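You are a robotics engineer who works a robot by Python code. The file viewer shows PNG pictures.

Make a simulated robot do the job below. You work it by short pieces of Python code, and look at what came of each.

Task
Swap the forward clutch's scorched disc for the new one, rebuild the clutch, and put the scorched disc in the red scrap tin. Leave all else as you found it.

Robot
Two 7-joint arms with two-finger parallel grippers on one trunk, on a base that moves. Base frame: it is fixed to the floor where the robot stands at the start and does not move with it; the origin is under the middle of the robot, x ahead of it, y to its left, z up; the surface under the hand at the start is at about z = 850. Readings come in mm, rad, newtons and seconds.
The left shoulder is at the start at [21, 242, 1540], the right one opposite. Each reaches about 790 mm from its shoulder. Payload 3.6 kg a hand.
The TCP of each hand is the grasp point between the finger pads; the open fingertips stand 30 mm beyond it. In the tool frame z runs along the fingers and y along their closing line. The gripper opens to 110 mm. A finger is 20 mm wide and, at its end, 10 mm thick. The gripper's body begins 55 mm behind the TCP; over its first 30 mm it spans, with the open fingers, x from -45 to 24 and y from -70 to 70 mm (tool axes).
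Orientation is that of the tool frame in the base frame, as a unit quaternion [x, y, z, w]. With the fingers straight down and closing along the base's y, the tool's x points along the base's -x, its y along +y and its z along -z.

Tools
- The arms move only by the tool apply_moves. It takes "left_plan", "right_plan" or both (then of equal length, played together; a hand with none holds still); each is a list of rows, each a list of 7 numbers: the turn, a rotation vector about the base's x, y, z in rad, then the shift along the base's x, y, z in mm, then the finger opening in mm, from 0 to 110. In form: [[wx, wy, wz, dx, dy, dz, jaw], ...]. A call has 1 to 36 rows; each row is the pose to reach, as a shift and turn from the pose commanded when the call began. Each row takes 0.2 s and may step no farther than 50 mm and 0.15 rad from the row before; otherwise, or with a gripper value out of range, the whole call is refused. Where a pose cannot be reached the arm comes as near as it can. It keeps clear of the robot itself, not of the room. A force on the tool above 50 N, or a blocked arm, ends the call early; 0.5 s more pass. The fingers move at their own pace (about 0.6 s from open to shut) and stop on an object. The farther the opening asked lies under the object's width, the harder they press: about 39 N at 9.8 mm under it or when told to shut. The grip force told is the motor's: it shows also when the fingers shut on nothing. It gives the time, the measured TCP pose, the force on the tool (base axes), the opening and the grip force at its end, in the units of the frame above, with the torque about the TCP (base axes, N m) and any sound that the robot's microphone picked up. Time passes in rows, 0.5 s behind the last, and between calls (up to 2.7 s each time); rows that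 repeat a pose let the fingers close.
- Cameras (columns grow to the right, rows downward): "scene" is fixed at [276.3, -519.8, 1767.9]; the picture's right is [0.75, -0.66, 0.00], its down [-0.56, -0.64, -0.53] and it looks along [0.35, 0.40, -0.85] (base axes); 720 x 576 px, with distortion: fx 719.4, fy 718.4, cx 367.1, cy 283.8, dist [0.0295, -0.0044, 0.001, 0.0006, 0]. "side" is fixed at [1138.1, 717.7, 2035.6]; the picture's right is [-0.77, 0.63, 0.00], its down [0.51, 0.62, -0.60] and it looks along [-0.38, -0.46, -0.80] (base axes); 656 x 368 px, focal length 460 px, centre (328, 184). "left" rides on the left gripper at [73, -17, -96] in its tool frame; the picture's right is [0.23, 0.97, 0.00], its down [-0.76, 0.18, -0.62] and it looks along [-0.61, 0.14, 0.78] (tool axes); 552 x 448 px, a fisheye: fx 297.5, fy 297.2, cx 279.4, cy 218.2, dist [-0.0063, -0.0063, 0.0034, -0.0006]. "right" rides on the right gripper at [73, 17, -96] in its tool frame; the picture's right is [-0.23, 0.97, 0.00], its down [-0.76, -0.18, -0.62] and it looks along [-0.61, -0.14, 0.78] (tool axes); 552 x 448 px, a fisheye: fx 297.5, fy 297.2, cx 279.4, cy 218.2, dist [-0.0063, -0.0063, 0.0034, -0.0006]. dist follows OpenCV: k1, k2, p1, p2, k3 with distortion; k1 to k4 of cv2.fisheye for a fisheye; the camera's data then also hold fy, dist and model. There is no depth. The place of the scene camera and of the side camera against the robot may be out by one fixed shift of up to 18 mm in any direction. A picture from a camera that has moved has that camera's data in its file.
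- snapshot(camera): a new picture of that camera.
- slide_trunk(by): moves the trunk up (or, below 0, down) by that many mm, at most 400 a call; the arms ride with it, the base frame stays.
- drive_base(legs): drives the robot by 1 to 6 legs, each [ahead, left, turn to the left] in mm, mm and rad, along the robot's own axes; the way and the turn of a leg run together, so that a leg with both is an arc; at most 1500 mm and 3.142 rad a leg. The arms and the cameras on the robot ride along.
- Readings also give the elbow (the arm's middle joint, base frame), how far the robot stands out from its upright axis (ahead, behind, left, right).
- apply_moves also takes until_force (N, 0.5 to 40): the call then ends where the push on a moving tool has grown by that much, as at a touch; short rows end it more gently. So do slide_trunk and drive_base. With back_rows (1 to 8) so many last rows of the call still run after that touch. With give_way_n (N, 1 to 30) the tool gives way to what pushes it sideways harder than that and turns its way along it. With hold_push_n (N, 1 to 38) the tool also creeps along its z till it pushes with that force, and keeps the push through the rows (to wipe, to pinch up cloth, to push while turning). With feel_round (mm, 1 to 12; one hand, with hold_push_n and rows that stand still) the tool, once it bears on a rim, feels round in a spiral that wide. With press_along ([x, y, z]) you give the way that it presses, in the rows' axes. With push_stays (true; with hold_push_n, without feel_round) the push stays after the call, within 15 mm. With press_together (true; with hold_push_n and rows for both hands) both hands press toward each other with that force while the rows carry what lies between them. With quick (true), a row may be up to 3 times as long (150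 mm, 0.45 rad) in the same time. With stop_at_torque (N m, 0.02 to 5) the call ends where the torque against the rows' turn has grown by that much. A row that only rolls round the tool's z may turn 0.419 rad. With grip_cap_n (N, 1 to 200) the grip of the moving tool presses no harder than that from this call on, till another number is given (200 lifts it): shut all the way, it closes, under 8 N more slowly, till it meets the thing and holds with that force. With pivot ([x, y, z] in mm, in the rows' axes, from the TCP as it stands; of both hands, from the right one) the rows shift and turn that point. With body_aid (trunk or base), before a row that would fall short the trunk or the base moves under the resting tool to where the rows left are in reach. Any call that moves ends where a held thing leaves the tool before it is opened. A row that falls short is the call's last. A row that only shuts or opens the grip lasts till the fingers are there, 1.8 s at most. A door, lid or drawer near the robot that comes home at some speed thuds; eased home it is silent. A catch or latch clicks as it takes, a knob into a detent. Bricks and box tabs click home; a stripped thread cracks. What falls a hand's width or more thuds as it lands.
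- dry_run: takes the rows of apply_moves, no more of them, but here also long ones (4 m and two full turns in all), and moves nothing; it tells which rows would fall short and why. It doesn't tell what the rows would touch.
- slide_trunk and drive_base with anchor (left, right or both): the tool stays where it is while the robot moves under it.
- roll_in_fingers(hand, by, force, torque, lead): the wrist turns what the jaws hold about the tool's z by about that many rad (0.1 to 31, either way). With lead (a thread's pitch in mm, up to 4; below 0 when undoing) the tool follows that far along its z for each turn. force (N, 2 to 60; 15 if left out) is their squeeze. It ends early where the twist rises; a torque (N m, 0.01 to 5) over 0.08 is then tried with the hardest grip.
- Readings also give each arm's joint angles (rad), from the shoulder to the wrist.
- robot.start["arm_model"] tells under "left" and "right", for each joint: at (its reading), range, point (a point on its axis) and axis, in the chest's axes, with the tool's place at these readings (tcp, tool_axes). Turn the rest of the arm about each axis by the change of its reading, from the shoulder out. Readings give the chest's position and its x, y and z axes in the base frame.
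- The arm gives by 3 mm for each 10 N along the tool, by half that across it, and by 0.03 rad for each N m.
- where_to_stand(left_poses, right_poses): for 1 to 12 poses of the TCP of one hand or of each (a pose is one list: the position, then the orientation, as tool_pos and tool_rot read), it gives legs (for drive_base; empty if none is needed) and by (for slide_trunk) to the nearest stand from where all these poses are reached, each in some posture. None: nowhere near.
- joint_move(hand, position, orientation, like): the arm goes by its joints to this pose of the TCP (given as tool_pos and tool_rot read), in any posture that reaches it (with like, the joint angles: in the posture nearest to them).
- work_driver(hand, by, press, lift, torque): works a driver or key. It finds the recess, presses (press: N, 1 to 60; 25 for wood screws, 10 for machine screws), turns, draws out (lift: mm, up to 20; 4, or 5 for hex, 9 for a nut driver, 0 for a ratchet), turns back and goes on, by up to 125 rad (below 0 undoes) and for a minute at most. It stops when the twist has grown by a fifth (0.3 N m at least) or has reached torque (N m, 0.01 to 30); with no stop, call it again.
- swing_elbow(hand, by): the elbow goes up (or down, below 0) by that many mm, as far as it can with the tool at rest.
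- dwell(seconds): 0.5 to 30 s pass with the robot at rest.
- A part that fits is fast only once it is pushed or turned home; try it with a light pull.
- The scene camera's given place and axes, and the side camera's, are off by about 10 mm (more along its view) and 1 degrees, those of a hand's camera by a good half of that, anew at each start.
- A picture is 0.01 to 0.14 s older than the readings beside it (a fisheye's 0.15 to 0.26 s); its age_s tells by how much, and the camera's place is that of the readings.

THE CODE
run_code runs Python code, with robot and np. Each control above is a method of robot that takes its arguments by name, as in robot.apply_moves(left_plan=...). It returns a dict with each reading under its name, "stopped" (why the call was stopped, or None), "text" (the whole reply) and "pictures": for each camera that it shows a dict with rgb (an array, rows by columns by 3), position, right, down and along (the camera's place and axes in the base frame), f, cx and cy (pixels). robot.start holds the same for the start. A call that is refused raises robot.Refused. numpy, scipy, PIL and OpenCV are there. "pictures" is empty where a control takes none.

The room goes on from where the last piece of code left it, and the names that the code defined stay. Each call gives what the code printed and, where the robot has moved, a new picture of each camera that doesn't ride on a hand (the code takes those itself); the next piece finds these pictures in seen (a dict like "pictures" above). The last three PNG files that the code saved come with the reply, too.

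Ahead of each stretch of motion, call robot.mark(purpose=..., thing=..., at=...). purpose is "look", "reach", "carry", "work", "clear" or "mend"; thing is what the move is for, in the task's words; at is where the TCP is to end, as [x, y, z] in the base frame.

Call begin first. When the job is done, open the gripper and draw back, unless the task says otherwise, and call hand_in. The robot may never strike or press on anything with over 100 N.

Request:
begin()

```text
The code runs in /workdir/runs/start0.
t: 0.0
left_tool_pos: [282.7, -31.8, 1078.3]
left_tool_rot: [0.0, 1.0, 0.0, 0.0]
left_ft_force: [0.6, 0.3, 0.4]
left_moment: [-0.03, 0.0, 0.0]
left_finger_gap: 110.1
left_finger_force: 0.1
left_joint angles: [0.244, -0.058, -0.929, 1.573, 0.937, -2.199, 1.728]
left_elbow: [111.2, 202.7, 1240.8]
right_tool_pos: [341.3, -403.1, 1060.2]
right_tool_rot: [0.0, 1.0, 0.0, -0.001]
right_ft_force: [0.5, -0.1, -0.4]
right_moment: [0.01, 0.0, -0.01]
right_finger_gap: 110.0
right_finger_force: 0.1
right_joint angles: [0.08, 0.145, 0.368, 1.602, 2.508, 2.143, 2.033]
right_elbow: [72.4, -293.5, 1235.8]
trunk travel left (down, up): [-653.0, 110.0]
robot x, y, heading: [-0.0, -0.9, 0.001]
stands out: [399.0, 279.0, 304.0, 473.0]
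chest position: [1.4, 0.2, 1539.6]
chest axes: [[1.0, 0.0, -0.0031], [0.0, 1.0, 0.0002], [0.0031, -0.0002, 1.0]]
at 0 s; pictures: scene, side
```

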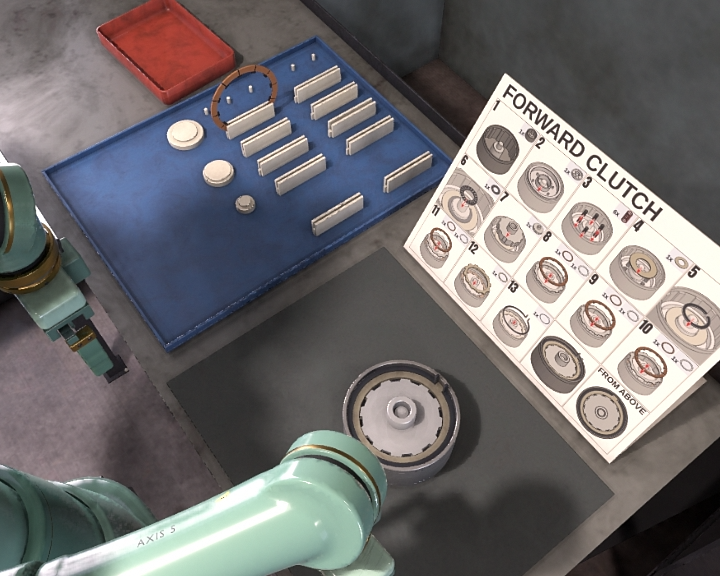

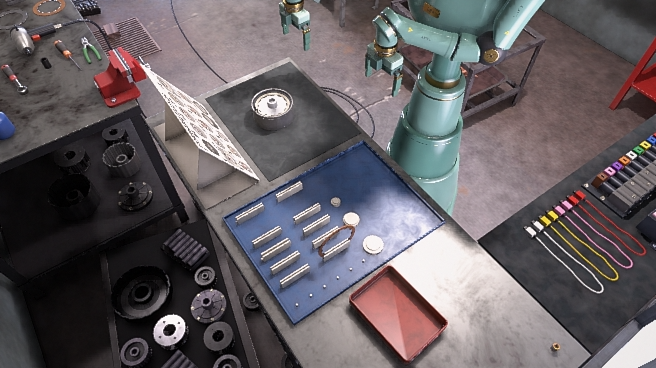

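```python
from PIL import Image
import cv2, json
print(robot.start.keys())
P=robot.start['pictures']
for k,v in P.items():
    print(k,{a:(b if a!='rgb' else b.shape) for a,b in v.items()})
def crop(p,box,s,name):
    im=Image.fromarray(p['rgb']).crop(box)
    im=im.resize((int(im.width*s),int(im.height*s)),Image.LANCZOS); im.save(name)
crop(P['scene'],(400,60,720,470),3.5,'a.png')
crop(P['scene'],(320,340,480,500),6,'b.png')
crop(P['scene'],(140,20,460,260),4,'c.png')
print(robot.start['arm_model'])
```

```text
dict_keys(['stopped', 'text', 't', 'left_tool_pos', 'left_tool_rot', 'left_ft_force', 'left_moment', 'left_finger_gap', 'left_finger_force', 'left_joint angles', 'left_elbow', 'right_tool_pos', 'right_tool_rot', 'right_ft_force', 'right_moment', 'right_finger_gap', 'right_finger_force', 'right_joint angles', 'right_elbow', 'trunk travel left (down, up)', 'robot x, y, heading', 'stands out', 'chest position', 'chest axes', 'pictures', 'arm_model'])
scene {'position': array([ 276.3, -519.8, 1767.9]), 'right': array([ 0.7526, -0.6585,  0.    ]), 'down': array([-0.5583, -0.6381, -0.5301]), 'along': array([ 0.3491,  0.399 , -0.8479]), 'f': 719.4, 'cx': 367.1, 'cy': 283.8, 'fy': 718.4, 'dist': array([ 0.0295, -0.0044,  0.001 ,  0.0006,  0.    ]), 'model': 'radial', 'age_s': 0.091, 'rgb': (576, 720, 3)}
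right {'position': array([ 268.4, -386.9, 1155.9]), 'right': array([0.2248, 0.9745, 0.0013]), 'down': array([ 0.7626, -0.1767,  0.6223]), 'along': array([ 0.6066, -0.1389, -0.7828]), 'f': 297.5, 'cx': 279.4, 'cy': 218.2, 'fy': 297.2, 'dist': array([-0.0063, -0.0063,  0.0034, -0.0006]), 'model': 'fisheye', 'age_s': 0.183, 'rgb': (448, 552, 3)}
left {'position': array([ 211. ,  -48.5, 1174. ]), 'right': array([-2.260e-01,  9.741e-01, -3.000e-04]), 'down': array([0.7625, 0.1771, 0.6222]), 'along': array([ 0.6062,  0.1404, -0.7828]), 'f': 297.5, 'cx': 279.4, 'cy': 218.2, 'fy': 297.2, 'dist': array([-0.0063, -0.0063,  0.0034, -0.0006]), 'model': 'fisheye', 'age_s': 0.218, 'rgb': (448, 552, 3)}
side {'position': array([1138.1,  717.7, 2035.6]), 'right': array([-0.7741,  0.6331,  0.    ]), 'down': array([ 0.5061,  0.6189, -0.6006]), 'along': array([-0.3802, -0.4649, -0.7995]), 'f': 459.9, 'cx': 328.0, 'cy': 184.0, 'age_s': 0.083, 'rgb': (368, 656, 3)}
{'left': {'at': [0.24382, -0.05794, -0.92939, 1.57341, 0.93777, -2.19964, 1.72857], 'range': [[-1.15192, 2.96706], [-0.40143, 2.56563], [-2.56563, 2.56563], [0.03491, 2.51327], [-2.86234, 2.86234], [-2.86234, 2.86234], [-3.00197, 3.00197]], 'point': [[19.6, 173.9, 0.2], [19.6, 241.9, 0.2], [42.2, 236.5, -90.5], [111.5, 200.5, -296.5], [171.0, 125.1, -307.0], [282.4, -31.6, -269.4], [282.5, -31.5, -324.4]], 'axis': [[0.0, -1.0, 0.0002], [0.9704, 0.0, 0.2416], [-0.2412, 0.058, 0.9687], [-0.7859, -0.5974, -0.1599], [-0.5688, 0.7997, -0.1922], [-0.8565, 0.136, 0.498], [-0.0026, -0.0002, 1.0]], 'slides': [False, False, False, False, False, False, False], 'tcp': [282.9, -31.5, -459.4], 'tool_axes': [[-1.0, 0.0, -0.0026], [0.0, 1.0, 0.0002], [0.0026, 0.0002, -1.0]]}, 'right': {'at': [0.08046, 0.14573, 0.36879, 1.60239, 2.50769, 2.14414,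 2.03401], 'range': [[-1.15192, 2.96706], [-0.40143, 2.56563], [-2.56563, 2.56563], [0.03491, 2.51327], [-2.86234, 2.86234], [-2.86234, 2.86234], [-3.00197, 3.00197]], 'point': [[19.6, -173.4, 0.3], [19.6, -241.5, 0.3], [27.1, -255.1, -92.0], [71.5, -297.2, -303.7], [159.7, -334.2, -317.7], [340.4, -403.1, -286.6], [340.5, -403.1, -341.6]], 'axis': [[0.0, -1.0, 0.0002], [-0.9967, 0.0, -0.0807], [0.0798, -0.1453, -0.9862], [-0.3702, -0.9229, 0.106], [0.9225, -0.3519, 0.1586], [0.7757, 0.3876, -0.4981], [0.0024, 0.0006, -1.0]], 'slides': [False, False, False, False, False, False, False], 'tcp': [340.8, -403.0, -476.6], 'tool_axes': [[-1.0, -0.0005, -0.0024], [-0.0005, 1.0, 0.0006], [0.0024, 0.0006, -1.0]]}}
at 0 s; pictures: a.png, b.png, c.png
```

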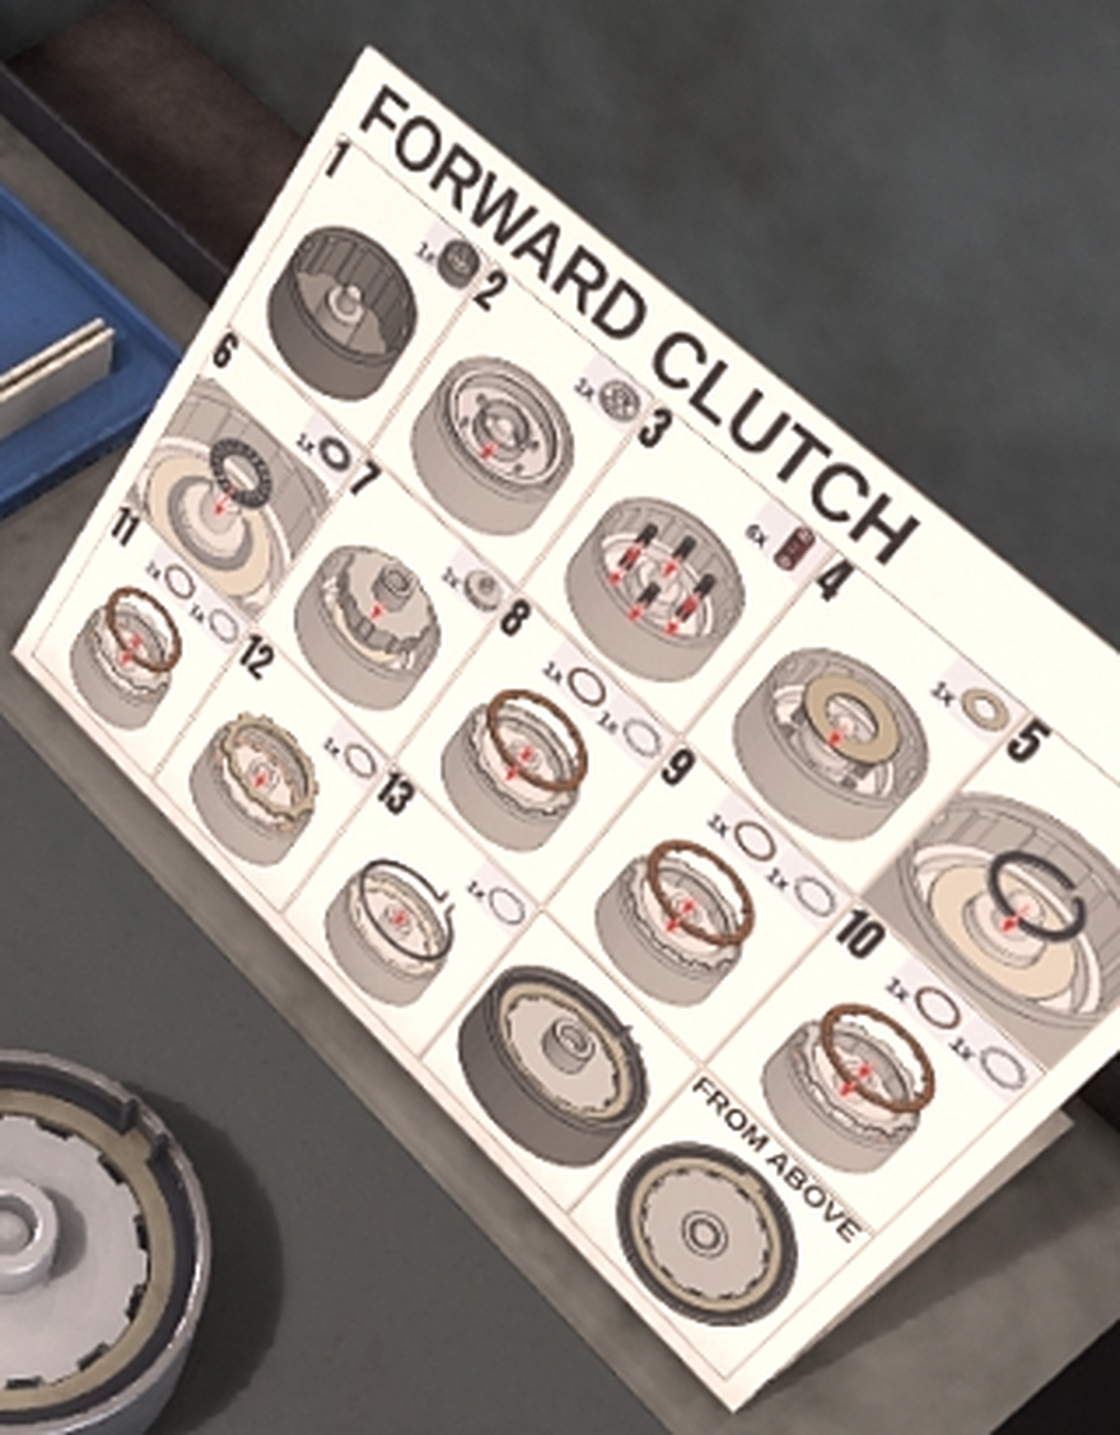

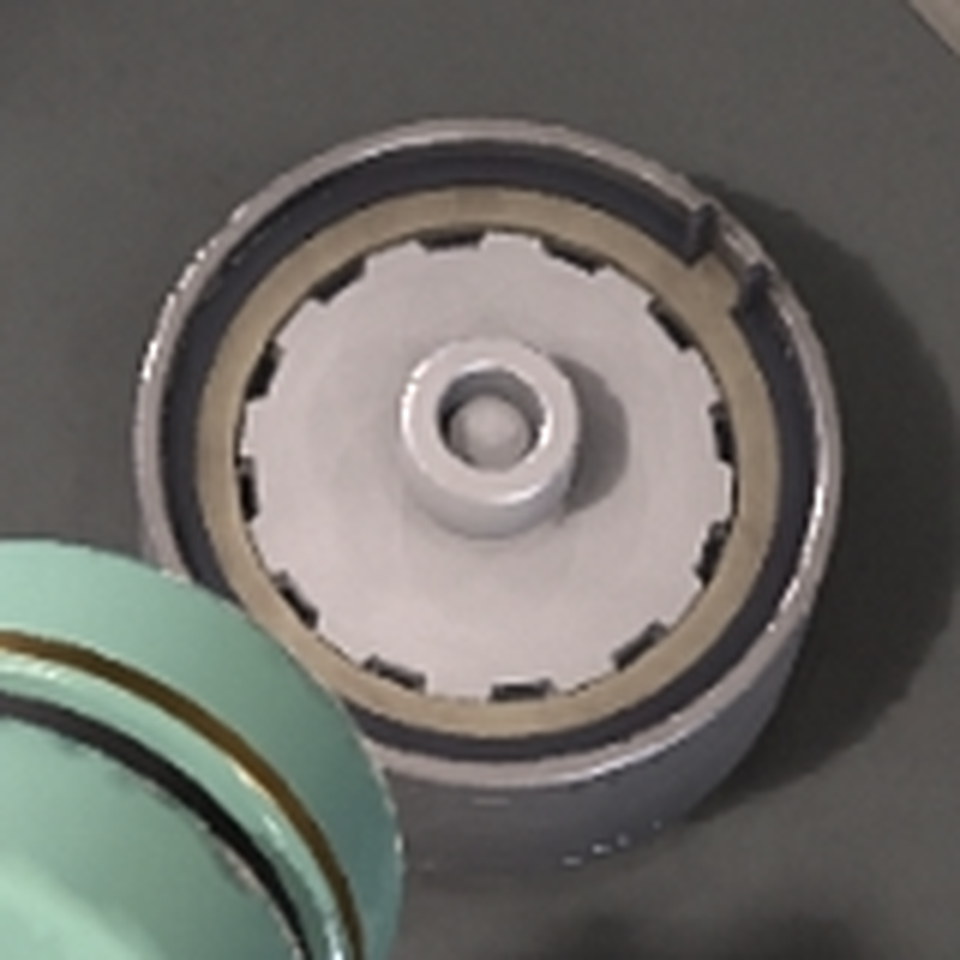

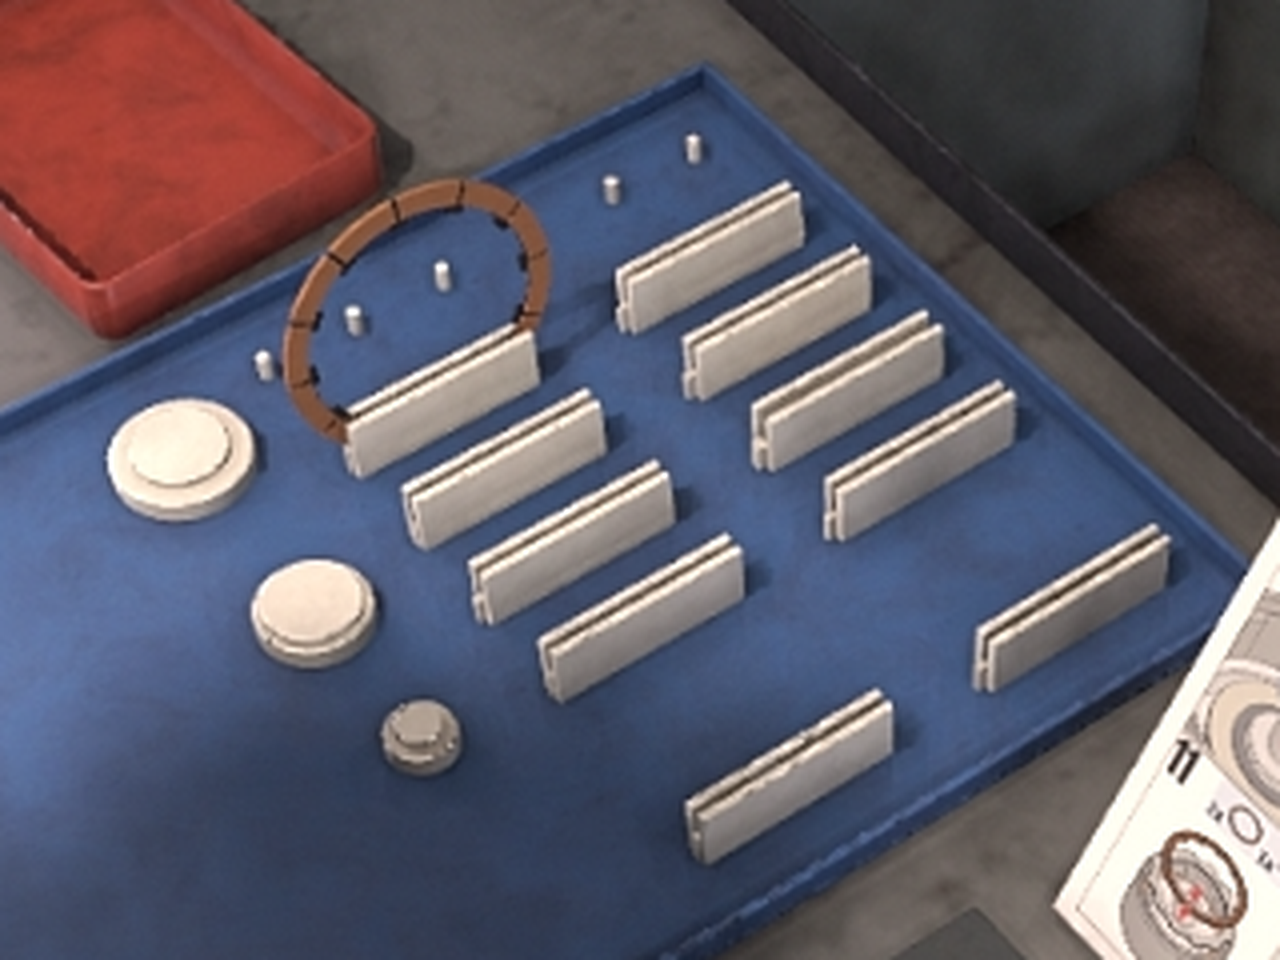

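```python
crop(P['left'],(0,0,552,448),2,'a.png')
crop(P['right'],(0,0,552,448),2,'b.png')
crop(P['side'],(180,40,480,368),4,'c.png')
```

```text
at 0 s; pictures: a.png, b.png, c.png
```

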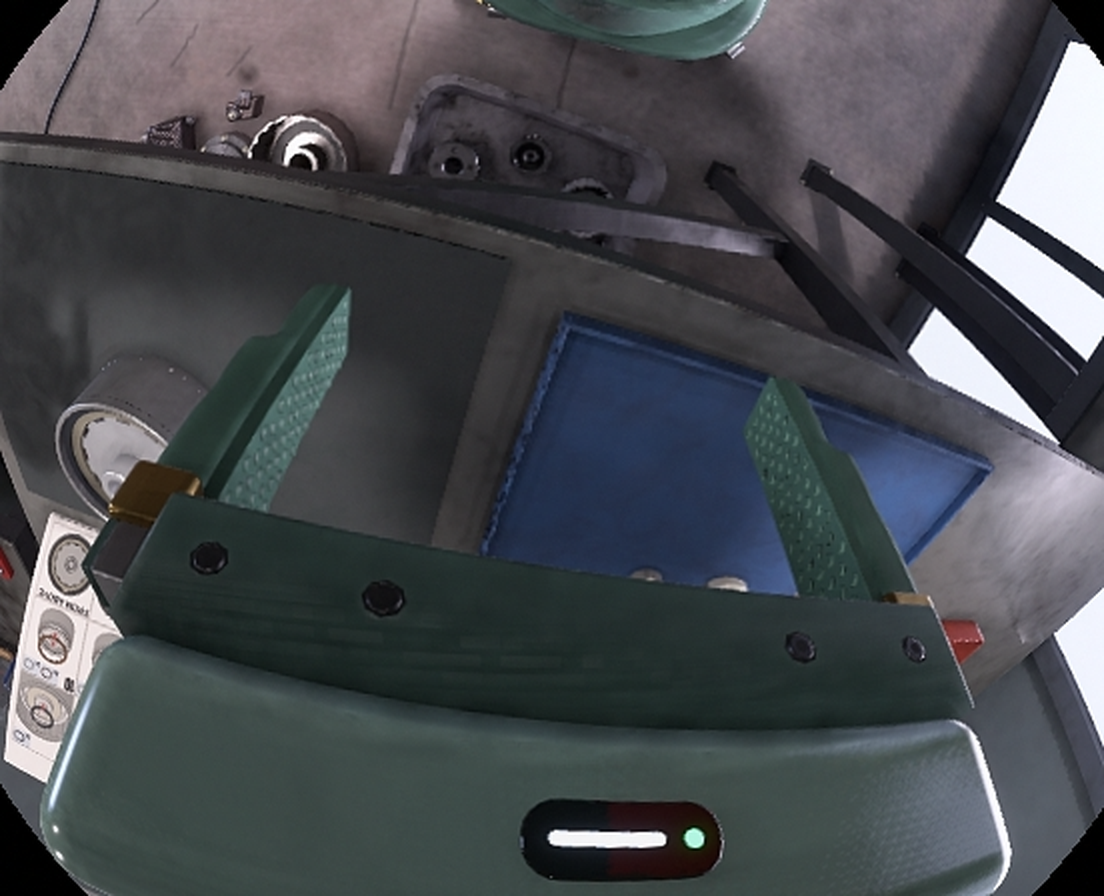

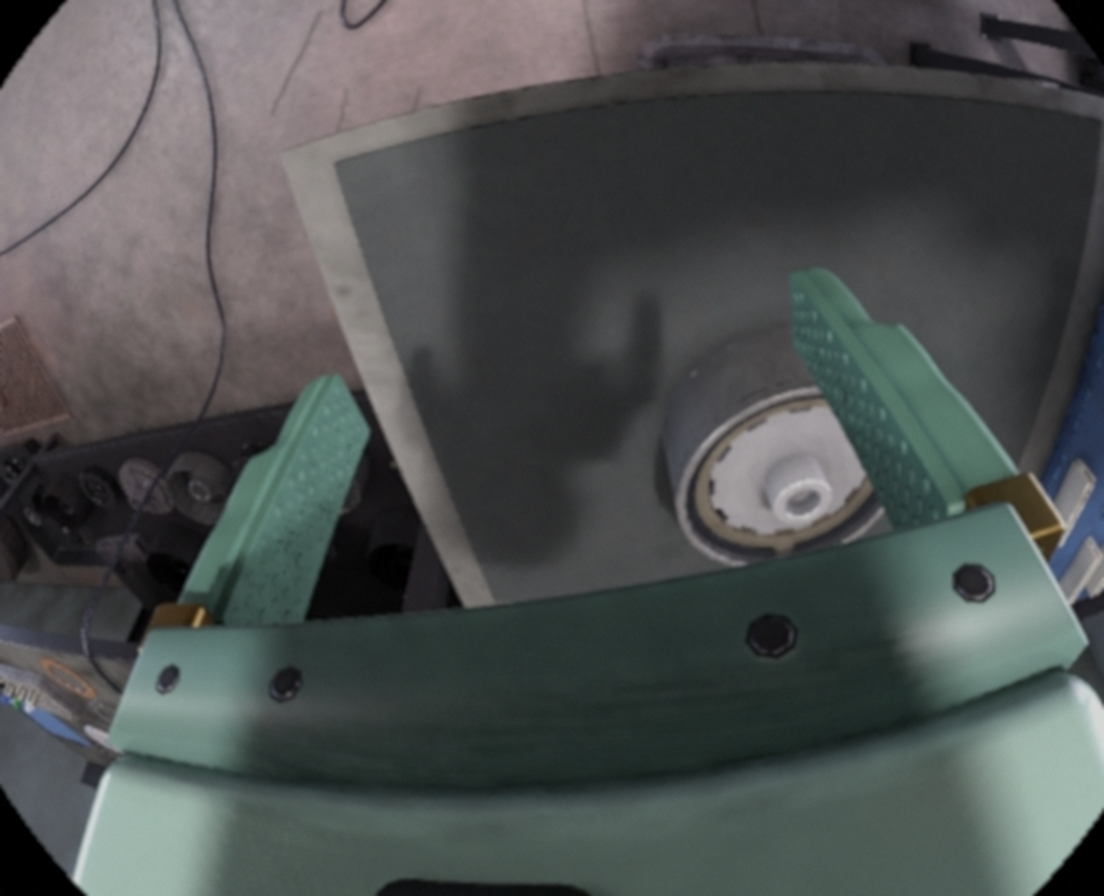

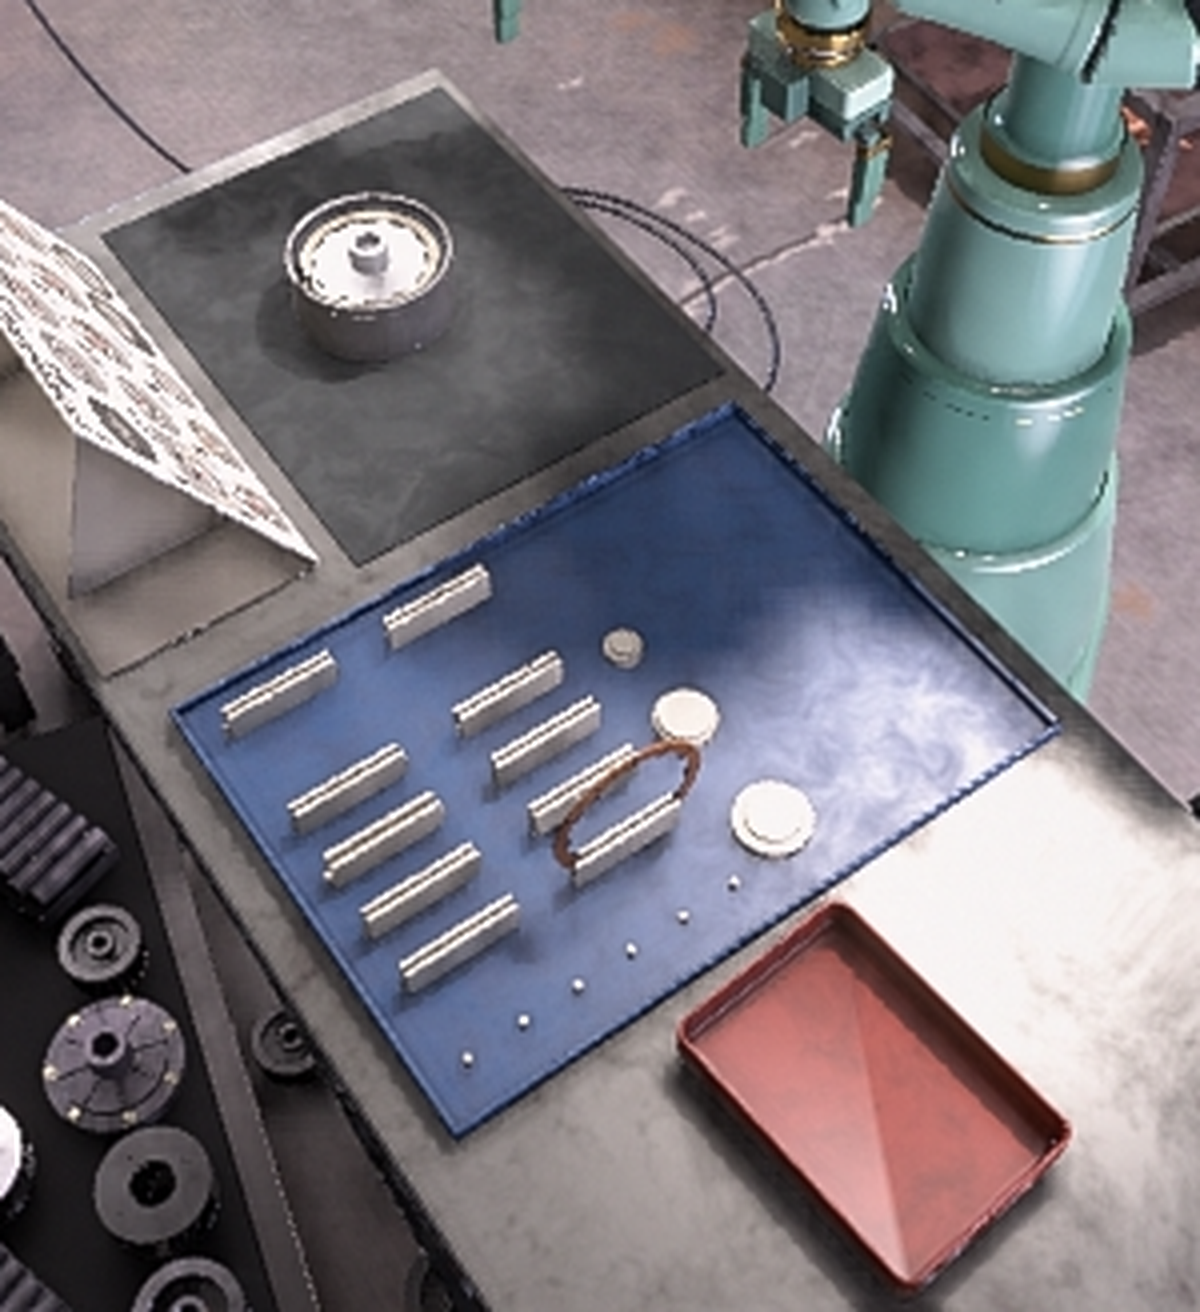

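```python
from scipy.spatial.transform import Rotation as Rot
from scipy.optimize import least_squares
from PIL import ImageDraw
np.set_printoptions(precision=2,suppress=True,linewidth=160)
def camR(p):
    M=np.array([p['right'],p['down'],p['along']],float)
    u,s,vt=np.linalg.svd(M); return u@vt
def proj(p,X):
    X=np.asarray(X,float); sh=X.shape[:-1]; X=X.reshape(-1,3)
    c=(X-p['position'])@camR(p).T
    fx=p['f']; fy=p.get('fy',fx)
    m=p.get('model')
    if m=='fisheye':
        r=np.hypot(c[:,0],c[:,1]); th=np.arctan2(r,c[:,2]); k=p['dist']
        td=th*(1+k[0]*th**2+k[1]*th**4+k[2]*th**6+k[3]*th**8)
        s=td/np.maximum(r,1e-9); x=c[:,0]*s; y=c[:,1]*s
    else:
        x=c[:,0]/c[:,2]; y=c[:,1]/c[:,2]
        if m=='radial':
            k1,k2,p1,p2,k3=p['dist']; r2=x*x+y*y; d=1+k1*r2+k2*r2**2+k3*r2**3
            x,y=x*d+2*p1*x*y+p2*(r2+2*x*x), y*d+p1*(r2+2*y*y)+2*p2*x*y
    return np.stack([fx*x+p['cx'],fy*y+p['cy']],-1).reshape(sh+(2,))
def ray(p,uv):
    uv=np.asarray(uv,float).reshape(-1,2)
    fx=p['f']; fy=p.get('fy',fx); x=(uv[:,0]-p['cx'])/fx; y=(uv[:,1]-p['cy'])/fy
    m=p.get('model')
    if m=='fisheye':
        td=np.hypot(x,y); th=td.copy(); k=p['dist']
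        for i in range(20): th=td/(1+k[0]*th**2+k[1]*th**4+k[2]*th**6+k[3]*th**8)
        s=np.sin(th)/np.maximum(td,1e-9); c=np.stack([x*s,y*s,np.cos(th)],-1)
    else:
        if m=='radial':
            k1,k2,p1,p2,k3=p['dist']; x0,y0=x.copy(),y.copy()
            for i in range(20):
                r2=x*x+y*y; d=1+k1*r2+k2*r2**2+k3*r2**3
                x,y=(x0-2*p1*x*y-p2*(r2+2*x*x))/d,(y0-p1*(r2+2*y*y)-2*p2*x*y)/d
        c=np.stack([x,y,np.ones_like(x)],-1); c/=np.linalg.norm(c,axis=1,keepdims=True)
    return c@camR(p)
def onz(p,uv,z):
    d=ray(p,uv); t=(z-p['position'][2])/d[:,2]
    return np.squeeze(p['position']+d*t[:,None])
def tri(obs):
    A=np.zeros((3,3)); b=np.zeros(3); L=[]
    for p,uv in obs:
        d=ray(p,uv)[0]; M=np.eye(3)-np.outer(d,d); A+=M; b+=M@p['position']; L.append((M,p['position']))
    X=np.linalg.solve(A,b); return X,[round(float(np.linalg.norm(M@(X-o))),1) for M,o in L]
def snap(cam,n=1):
    ps=[]
    for i in range(n):
        r=robot.snapshot(camera=cam); ps.append(r['pictures'][cam])
    p=dict(ps[-1]); p['rgb']=np.clip(np.mean([q['rgb'].astype(float) for q in ps],0)+.5,0,255).astype(np.uint8)
    return p
def ortho(p,c,half,z,s,name=None,grid=None,gain=1):
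    # top view; picture up = +x, left = +y
    n=int(2*half*s); g=(np.arange(n)+.5)/s-half
    X=np.stack(np.broadcast_arrays(c[0]-g[:,None],c[1]-g[None,:],z+0*g[:,None]),-1)
    uv=proj(p,X).astype(np.float32)
    im=cv2.remap(p['rgb'],uv[...,0],uv[...,1],cv2.INTER_CUBIC)
    if gain!=1: im=(255*(im/255.)**(1/gain)).astype(np.uint8)
    if name:
        I=Image.fromarray(im); d=ImageDraw.Draw(I)
        if grid:
            for x in np.arange(np.ceil((c[0]-half)/grid)*grid,c[0]+half,grid):
                r=(c[0]-x+half)*s; d.line([(0,r),(12,r)],fill='yellow'); d.text((14,r-5),'%d'%x,fill='yellow')
            for y in np.arange(np.ceil((c[1]-half)/grid)*grid,c[1]+half,grid):
                r=(c[1]-y+half)*s; d.line([(r,0),(r,12)],fill='yellow'); d.text((r-8,14),'%d'%y,fill='yellow')
        I.save(name)
    return im
S0=snap('scene',8); D0=snap('side',8)
src=np.float32([[400+365/3.5,60+45/3.5],[400+12/3.5,60+655/3.5],[400+735/3.5,60+1413/3.5],[0,0]])
ortho(S0,(600,0),500,852,1.2,'a.png',50)
ortho(D0,(600,0),500,852,1.2,'b.png',50)
crop(S0,(400,180,680,440),5,'c.png')
```

```text
at 0 s; pictures: a.png, b.png, c.png
```

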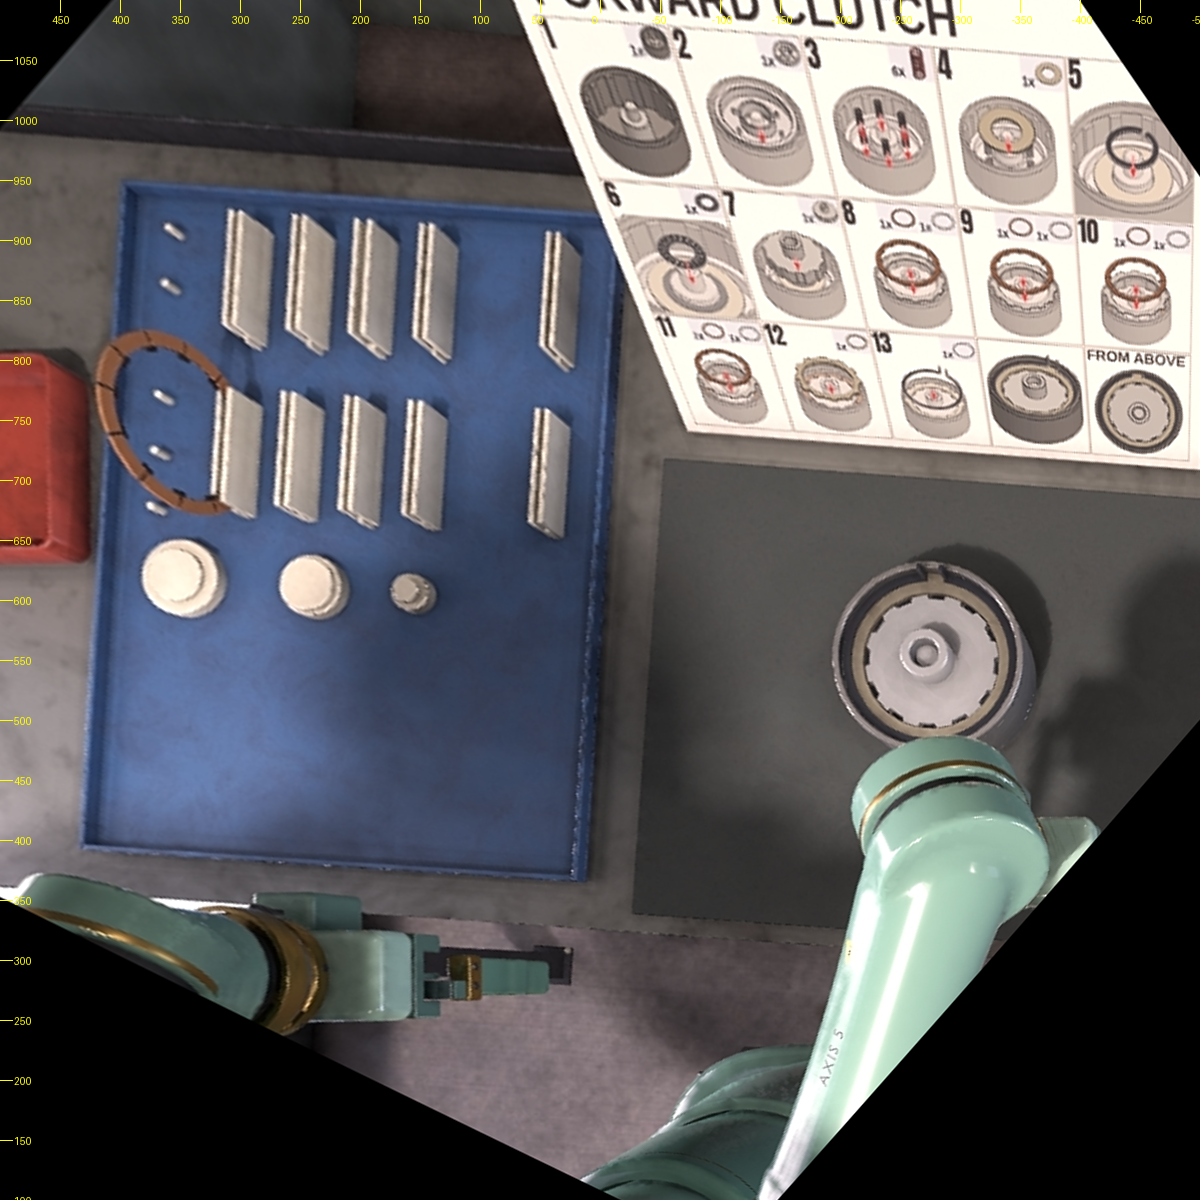

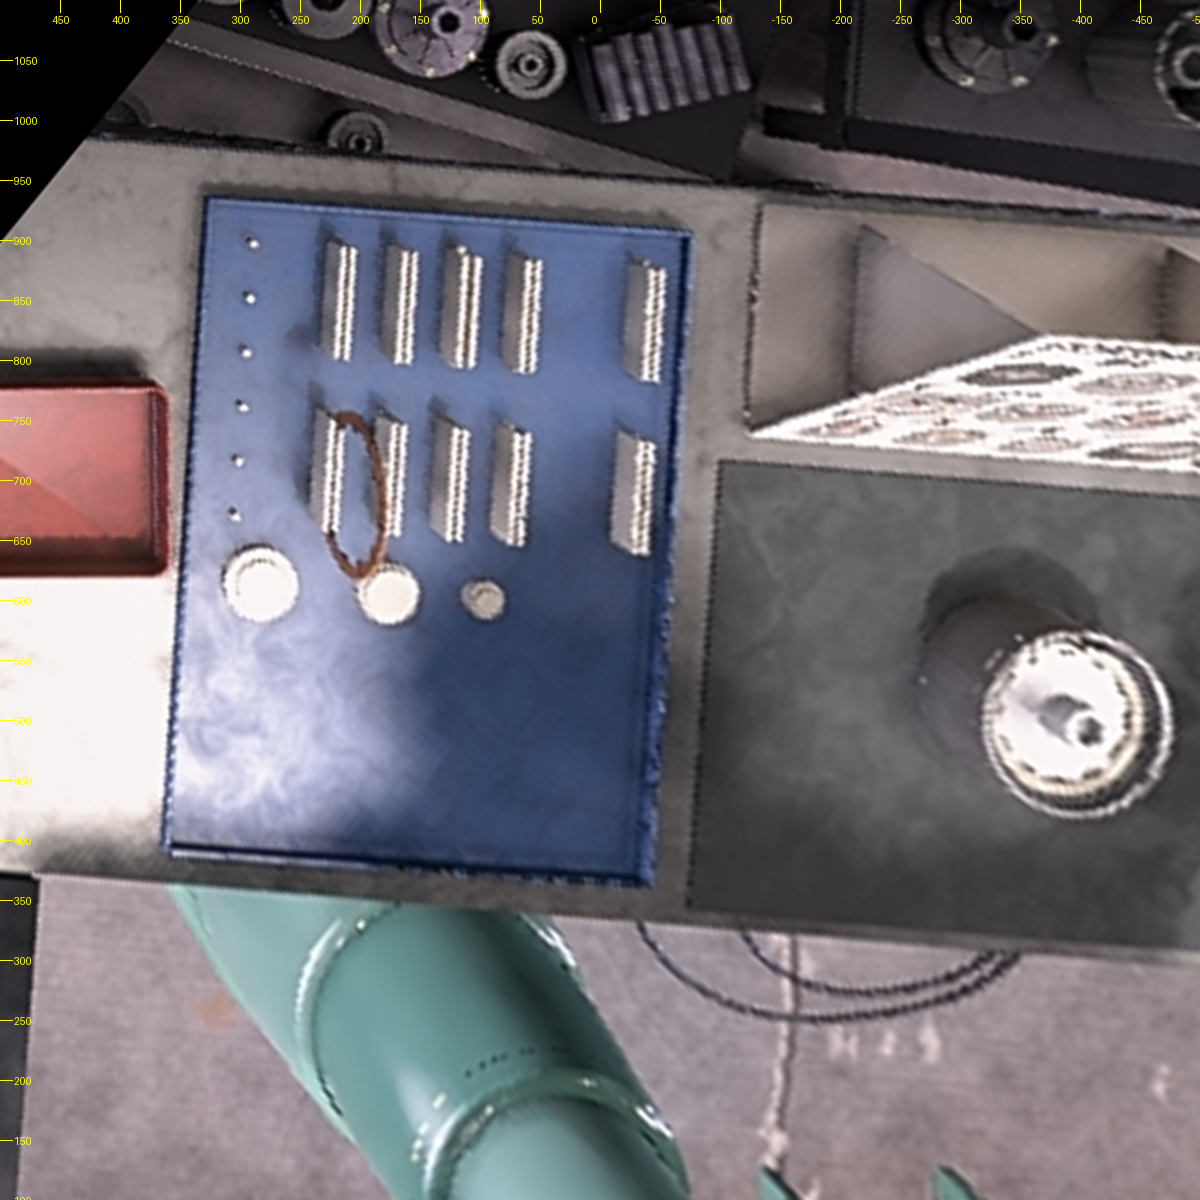

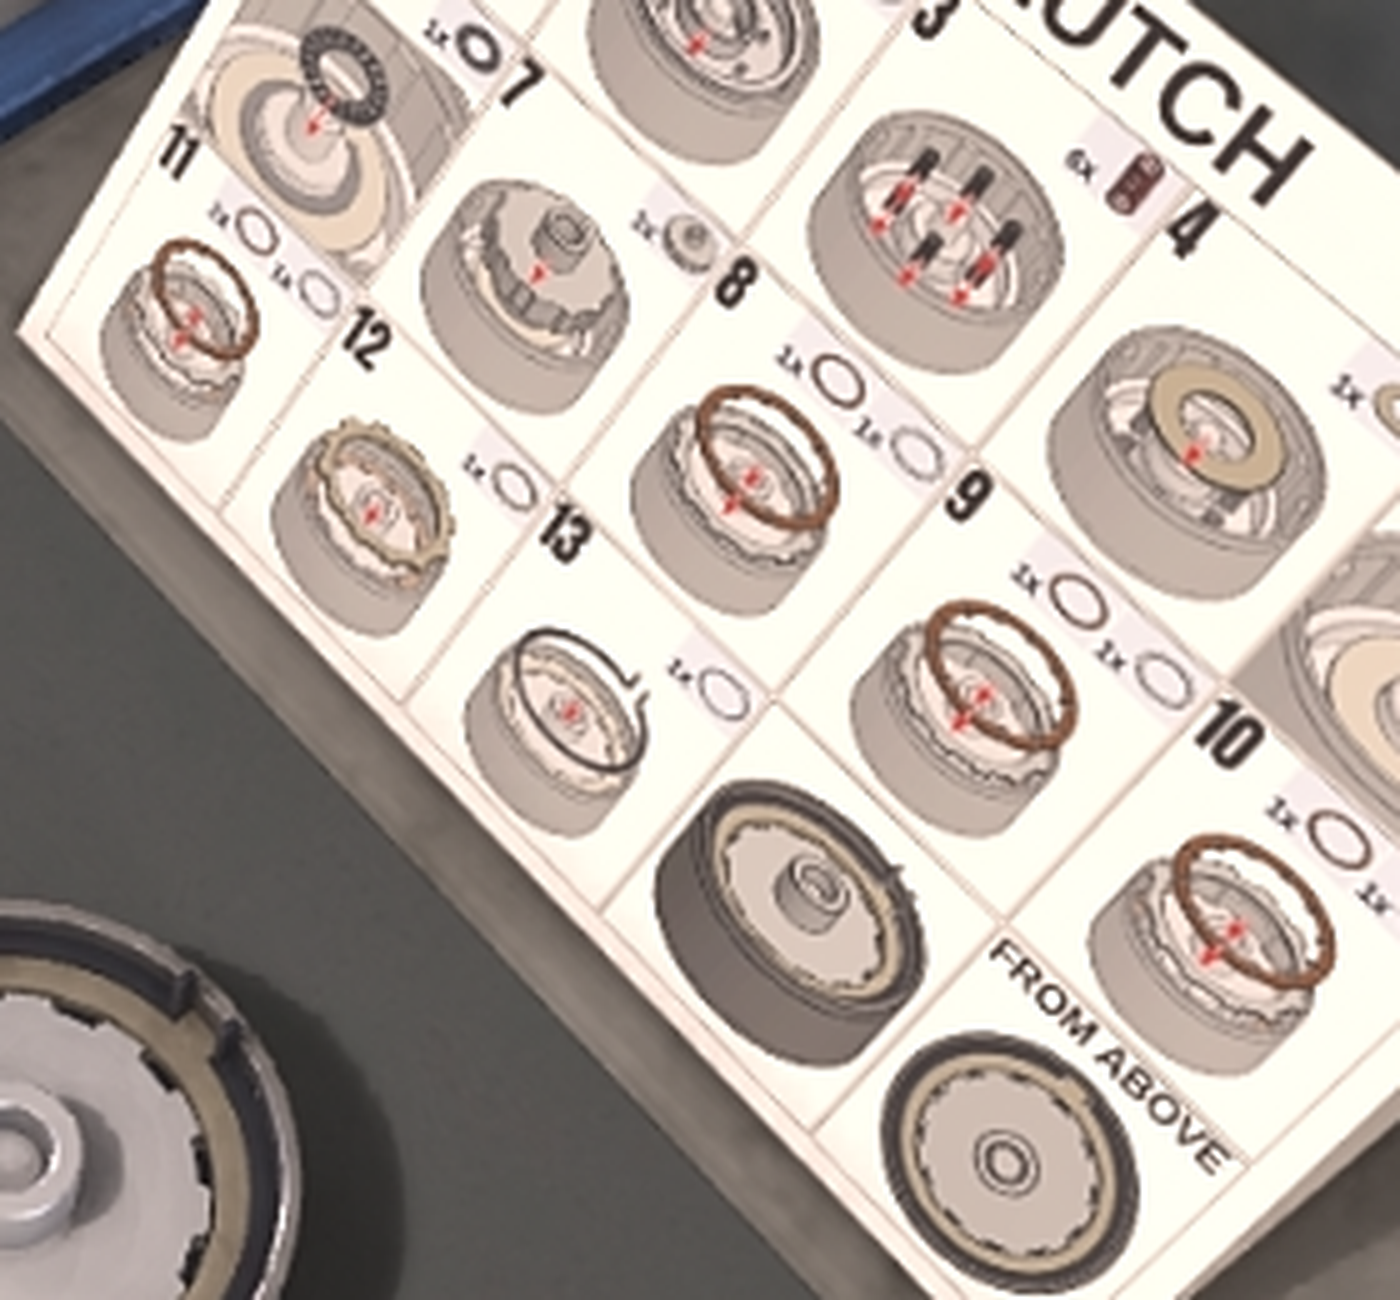

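```python
L0=snap('left',8); R0=snap('right',8)
def tiles(items,name,half=14,s=10,cols=5):
    n=len(items); w=2*half*s; rows=(n+cols-1)//cols
    I=Image.new('RGB',(w*min(cols,n),w*rows))
    for i,(p,uv) in enumerate(items):
        u,v=uv
        g=(np.arange(w)+.5)/s-half
        mx,my=np.meshgrid((u+g).astype(np.float32),(v+g).astype(np.float32))
        t=cv2.remap(p['rgb'],mx,my,cv2.INTER_CUBIC).astype(float)
        lo,hi=np.percentile(t,0.5),np.percentile(t,99.5); t=np.clip((t-lo)/(hi-lo+1e-6)*255,0,255).astype(np.uint8)
        T=Image.fromarray(t); d=ImageDraw.Draw(T); c=w/2
        d.line([(c-8,c),(c+8,c)],fill='lime'); d.line([(c,c-8),(c,c+8)],fill='lime'); d.text((3,3),'%d: %.1f %.1f'%(i,u,v),fill='yellow')
        d.rectangle([0,0,w-1,w-1],outline='white')
        I.paste(T,((i%cols)*w,(i//cols)*w))
    I.save(name)
it=[(S0,(166,381)),(S0,(385,246)),(S0,(613,492)),(S0,(401.5,409)),(S0,(168,347)),
    (S0,(44,171)),(S0,(315.5,36)),(D0,(360,133)),(D0,(269,181)),(D0,(205,98.5)),
    (D0,(290,61)),(D0,(272,100)),(D0,(362,141)),(D0,(444.5,220.5)),(D0,(294,323)),
    (L0,(255,129)),(L0,(282.5,156)),(L0,(495.5,232)),(R0,(167,80)),(R0,(401,248.5))]
tiles(it,'a.png')
```

```text
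at 0 s; pictures: a.png
```

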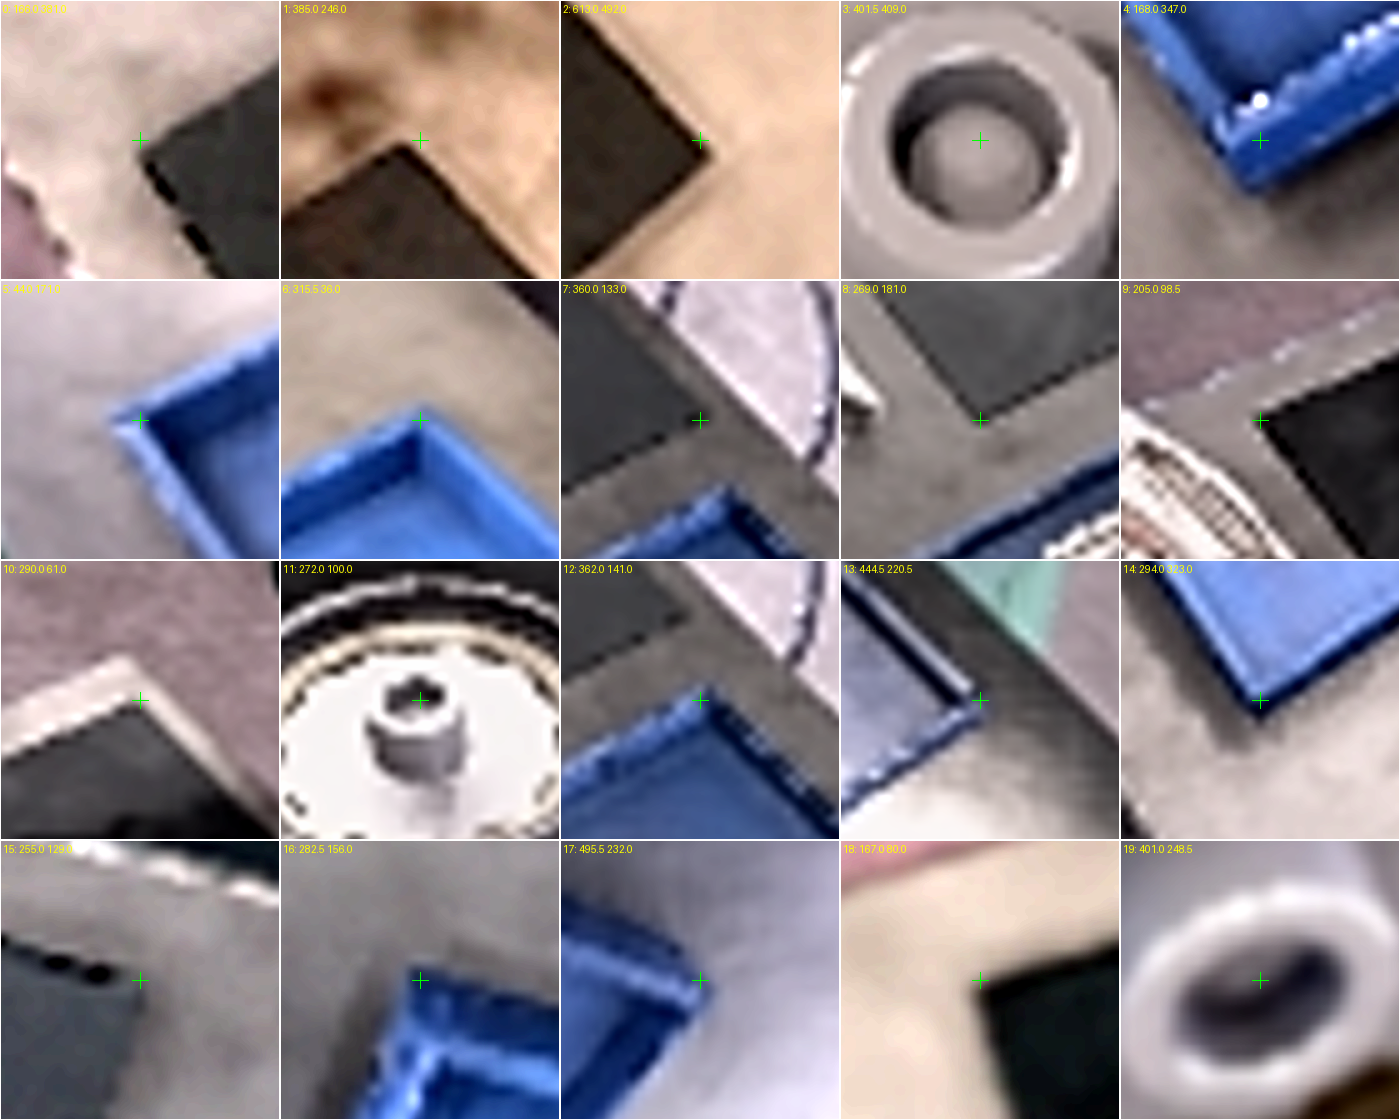

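```python
def corr(p,cam,x):
    # x: 6 numbers: shift in camera axes (mm), turn in camera axes (rad)
    q=dict(p); R=camR(p)
    q['position']=p['position']+x[:3]@R
    R2=Rot.from_rotvec(x[3:]).as_matrix().T@R
    q['right'],q['down'],q['along']=R2
    return q
CAL={c:np.zeros(6) for c in['scene','side','left','right']}
for p,c in((S0,'scene'),(D0,'side'),(L0,'left'),(R0,'right')): p['cam']=c
def C(p): return corr(p,p['cam'],CAL[p['cam']])
def snap(cam,n=4):
    ps=[]
    for i in range(n):
        r=robot.snapshot(camera=cam); ps.append(r['pictures'][cam])
    p=dict(ps[-1]); p['rgb']=np.clip(np.mean([q['rgb'].astype(float) for q in ps],0)+.5,0,255).astype(np.uint8); p['cam']=cam
    return p
OBS={'mNL':[(S0,(165.8,382.8)),(D0,(360.5,133.2)),(L0,(255.7,129.2))],
'mFL':[(S0,(383.3,246)),(D0,(269.2,181.3))],
'mFR':[(S0,(614.4,493.3)),(D0,(204.8,98.5))],
'mNR':[(D0,(289.8,61)),(R0,(166.4,80.8))],
'boss':[(S0,(401.5,409.4)),(D0,(271.5,100)),(R0,(401,250))],
'tNR':[(S0,(164.5,348)),(D0,(362.5,139.3)),(L0,(281,162))],
'tNL':[(S0,(41,170.5)),(D0,(445.5,221)),(L0,(496.8,233))],
'tFL':[(S0,(315.8,34.3)),(D0,(294,324.3))]}
KNOWN=[]
SAMEZ=[['mNL','mFL','mFR','mNR'],['tNR','tNL','tFL']]
def bundle(verbose=True):
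    global PT
    names=list(OBS); cams=list(CAL)
    x0=np.concatenate([CAL[c] for c in cams]+[tri([(C(p),uv) for p,uv in OBS[n]])[0] for n in names])
    def f(x,det=False):
        cal={c:x[6*i:6*i+6] for i,c in enumerate(cams)}; pts={n:x[24+3*i:27+3*i] for i,n in enumerate(names)}
        r=[];cache={}
        def g(p):
            if id(p) not in cache: cache[id(p)]=corr(p,p['cam'],cal[p['cam']])
            return cache[id(p)]
        for c in cams:
            s=(1.3 if c in('scene','side') else .6); r+=list(cal[c][:3]/(np.array([8,8,12])*s))+list(cal[c][3:]/(.015*s))
        for n in names:
            for p,uv in OBS[n]:
                e=proj(g(p),pts[n])-uv; r+=list(e/.6)
                if det and np.abs(e).max()>1.2: print(n,p['cam'],e)
        for p,X,uv in KNOWN:
            e=proj(g(p),X)-uv; r+=list(e/1.)
            if det: print('known',p['cam'],e)
        for G in SAMEZ:
            z=np.array([pts[n][2] for n in G]); r+=list((z-z.mean())/.3)
        return np.array(r)
    s=least_squares(f,x0,x_scale='jac',loss='soft_l1',f_scale=2)
    for i,c in enumerate(cams): CAL[c]=s.x[6*i:6*i+6]
    PT={n:s.x[24+3*i:27+3*i] for i,n in enumerate(names)}
    if verbose:
        f(s.x,True); cov=np.linalg.inv(s.jac.T@s.jac); sd=np.sqrt(np.diag(cov))
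        for c in cams: print(c,CAL[c][:3],np.degrees(CAL[c][3:]))
        for i,n in enumerate(names): print(n,PT[n],sd[24+3*i:27+3*i])
bundle()
tiles([(S0,proj(C(S0),[282.7,-31.8-60,1048.3])),(S0,proj(C(S0),[282.7,-31.8+60,1048.3])),(D0,proj(C(D0),[282.7,-31.8-60,1048.3])),(D0,proj(C(D0),[282.7,-31.8+60,1048.3])),(D0,proj(C(D0),[341.3,-403.1+60,1030.2])),(D0,proj(C(D0),[341.3,-403.1-60,1030.2])),
 (L0,proj(C(L0),[282.7,-31.8-55,1048.3])),(L0,proj(C(L0),[282.7,-31.8+55,1048.3])),(R0,proj(C(R0),[341.3,-403.1+55,1030.2])),(R0,proj(C(R0),[341.3,-403.1-55,1030.2]))],'a.png',half=28,s=5)
```

```text
scene [ 1.17 14.96 13.36] [0.05 0.33 0.44]
side [ 4.56  7.09 -0.32] [-0.25  0.59 -0.03]
left [ 0.67  1.03 -5.45] [-0.16  0.55 -0.05]
right [-0.29  1.85  1.01] [-0.14 -0.11  0.53]
mNL [339.6  -43.28 851.83] [4.47 4.12 6.15]
mFL [711.21 -71.93 851.89] [5.74 4.6  6.15]
mFR [ 672.53 -537.9   851.85] [6.2  5.73 6.16]
mNR [ 299.12 -514.82  851.85] [5.   5.55 6.16]
boss [ 527.57 -303.42  927.73] [4.92 4.16 5.77]
tNR [366.44  -6.66 867.89] [4.55 4.07 6.12]
tNL [395.38 391.36 867.84] [5.59 6.49 6.13]
tFL [932.18 354.6  867.83] [7.55 7.02 6.13]
at 0 s; pictures: a.png
```

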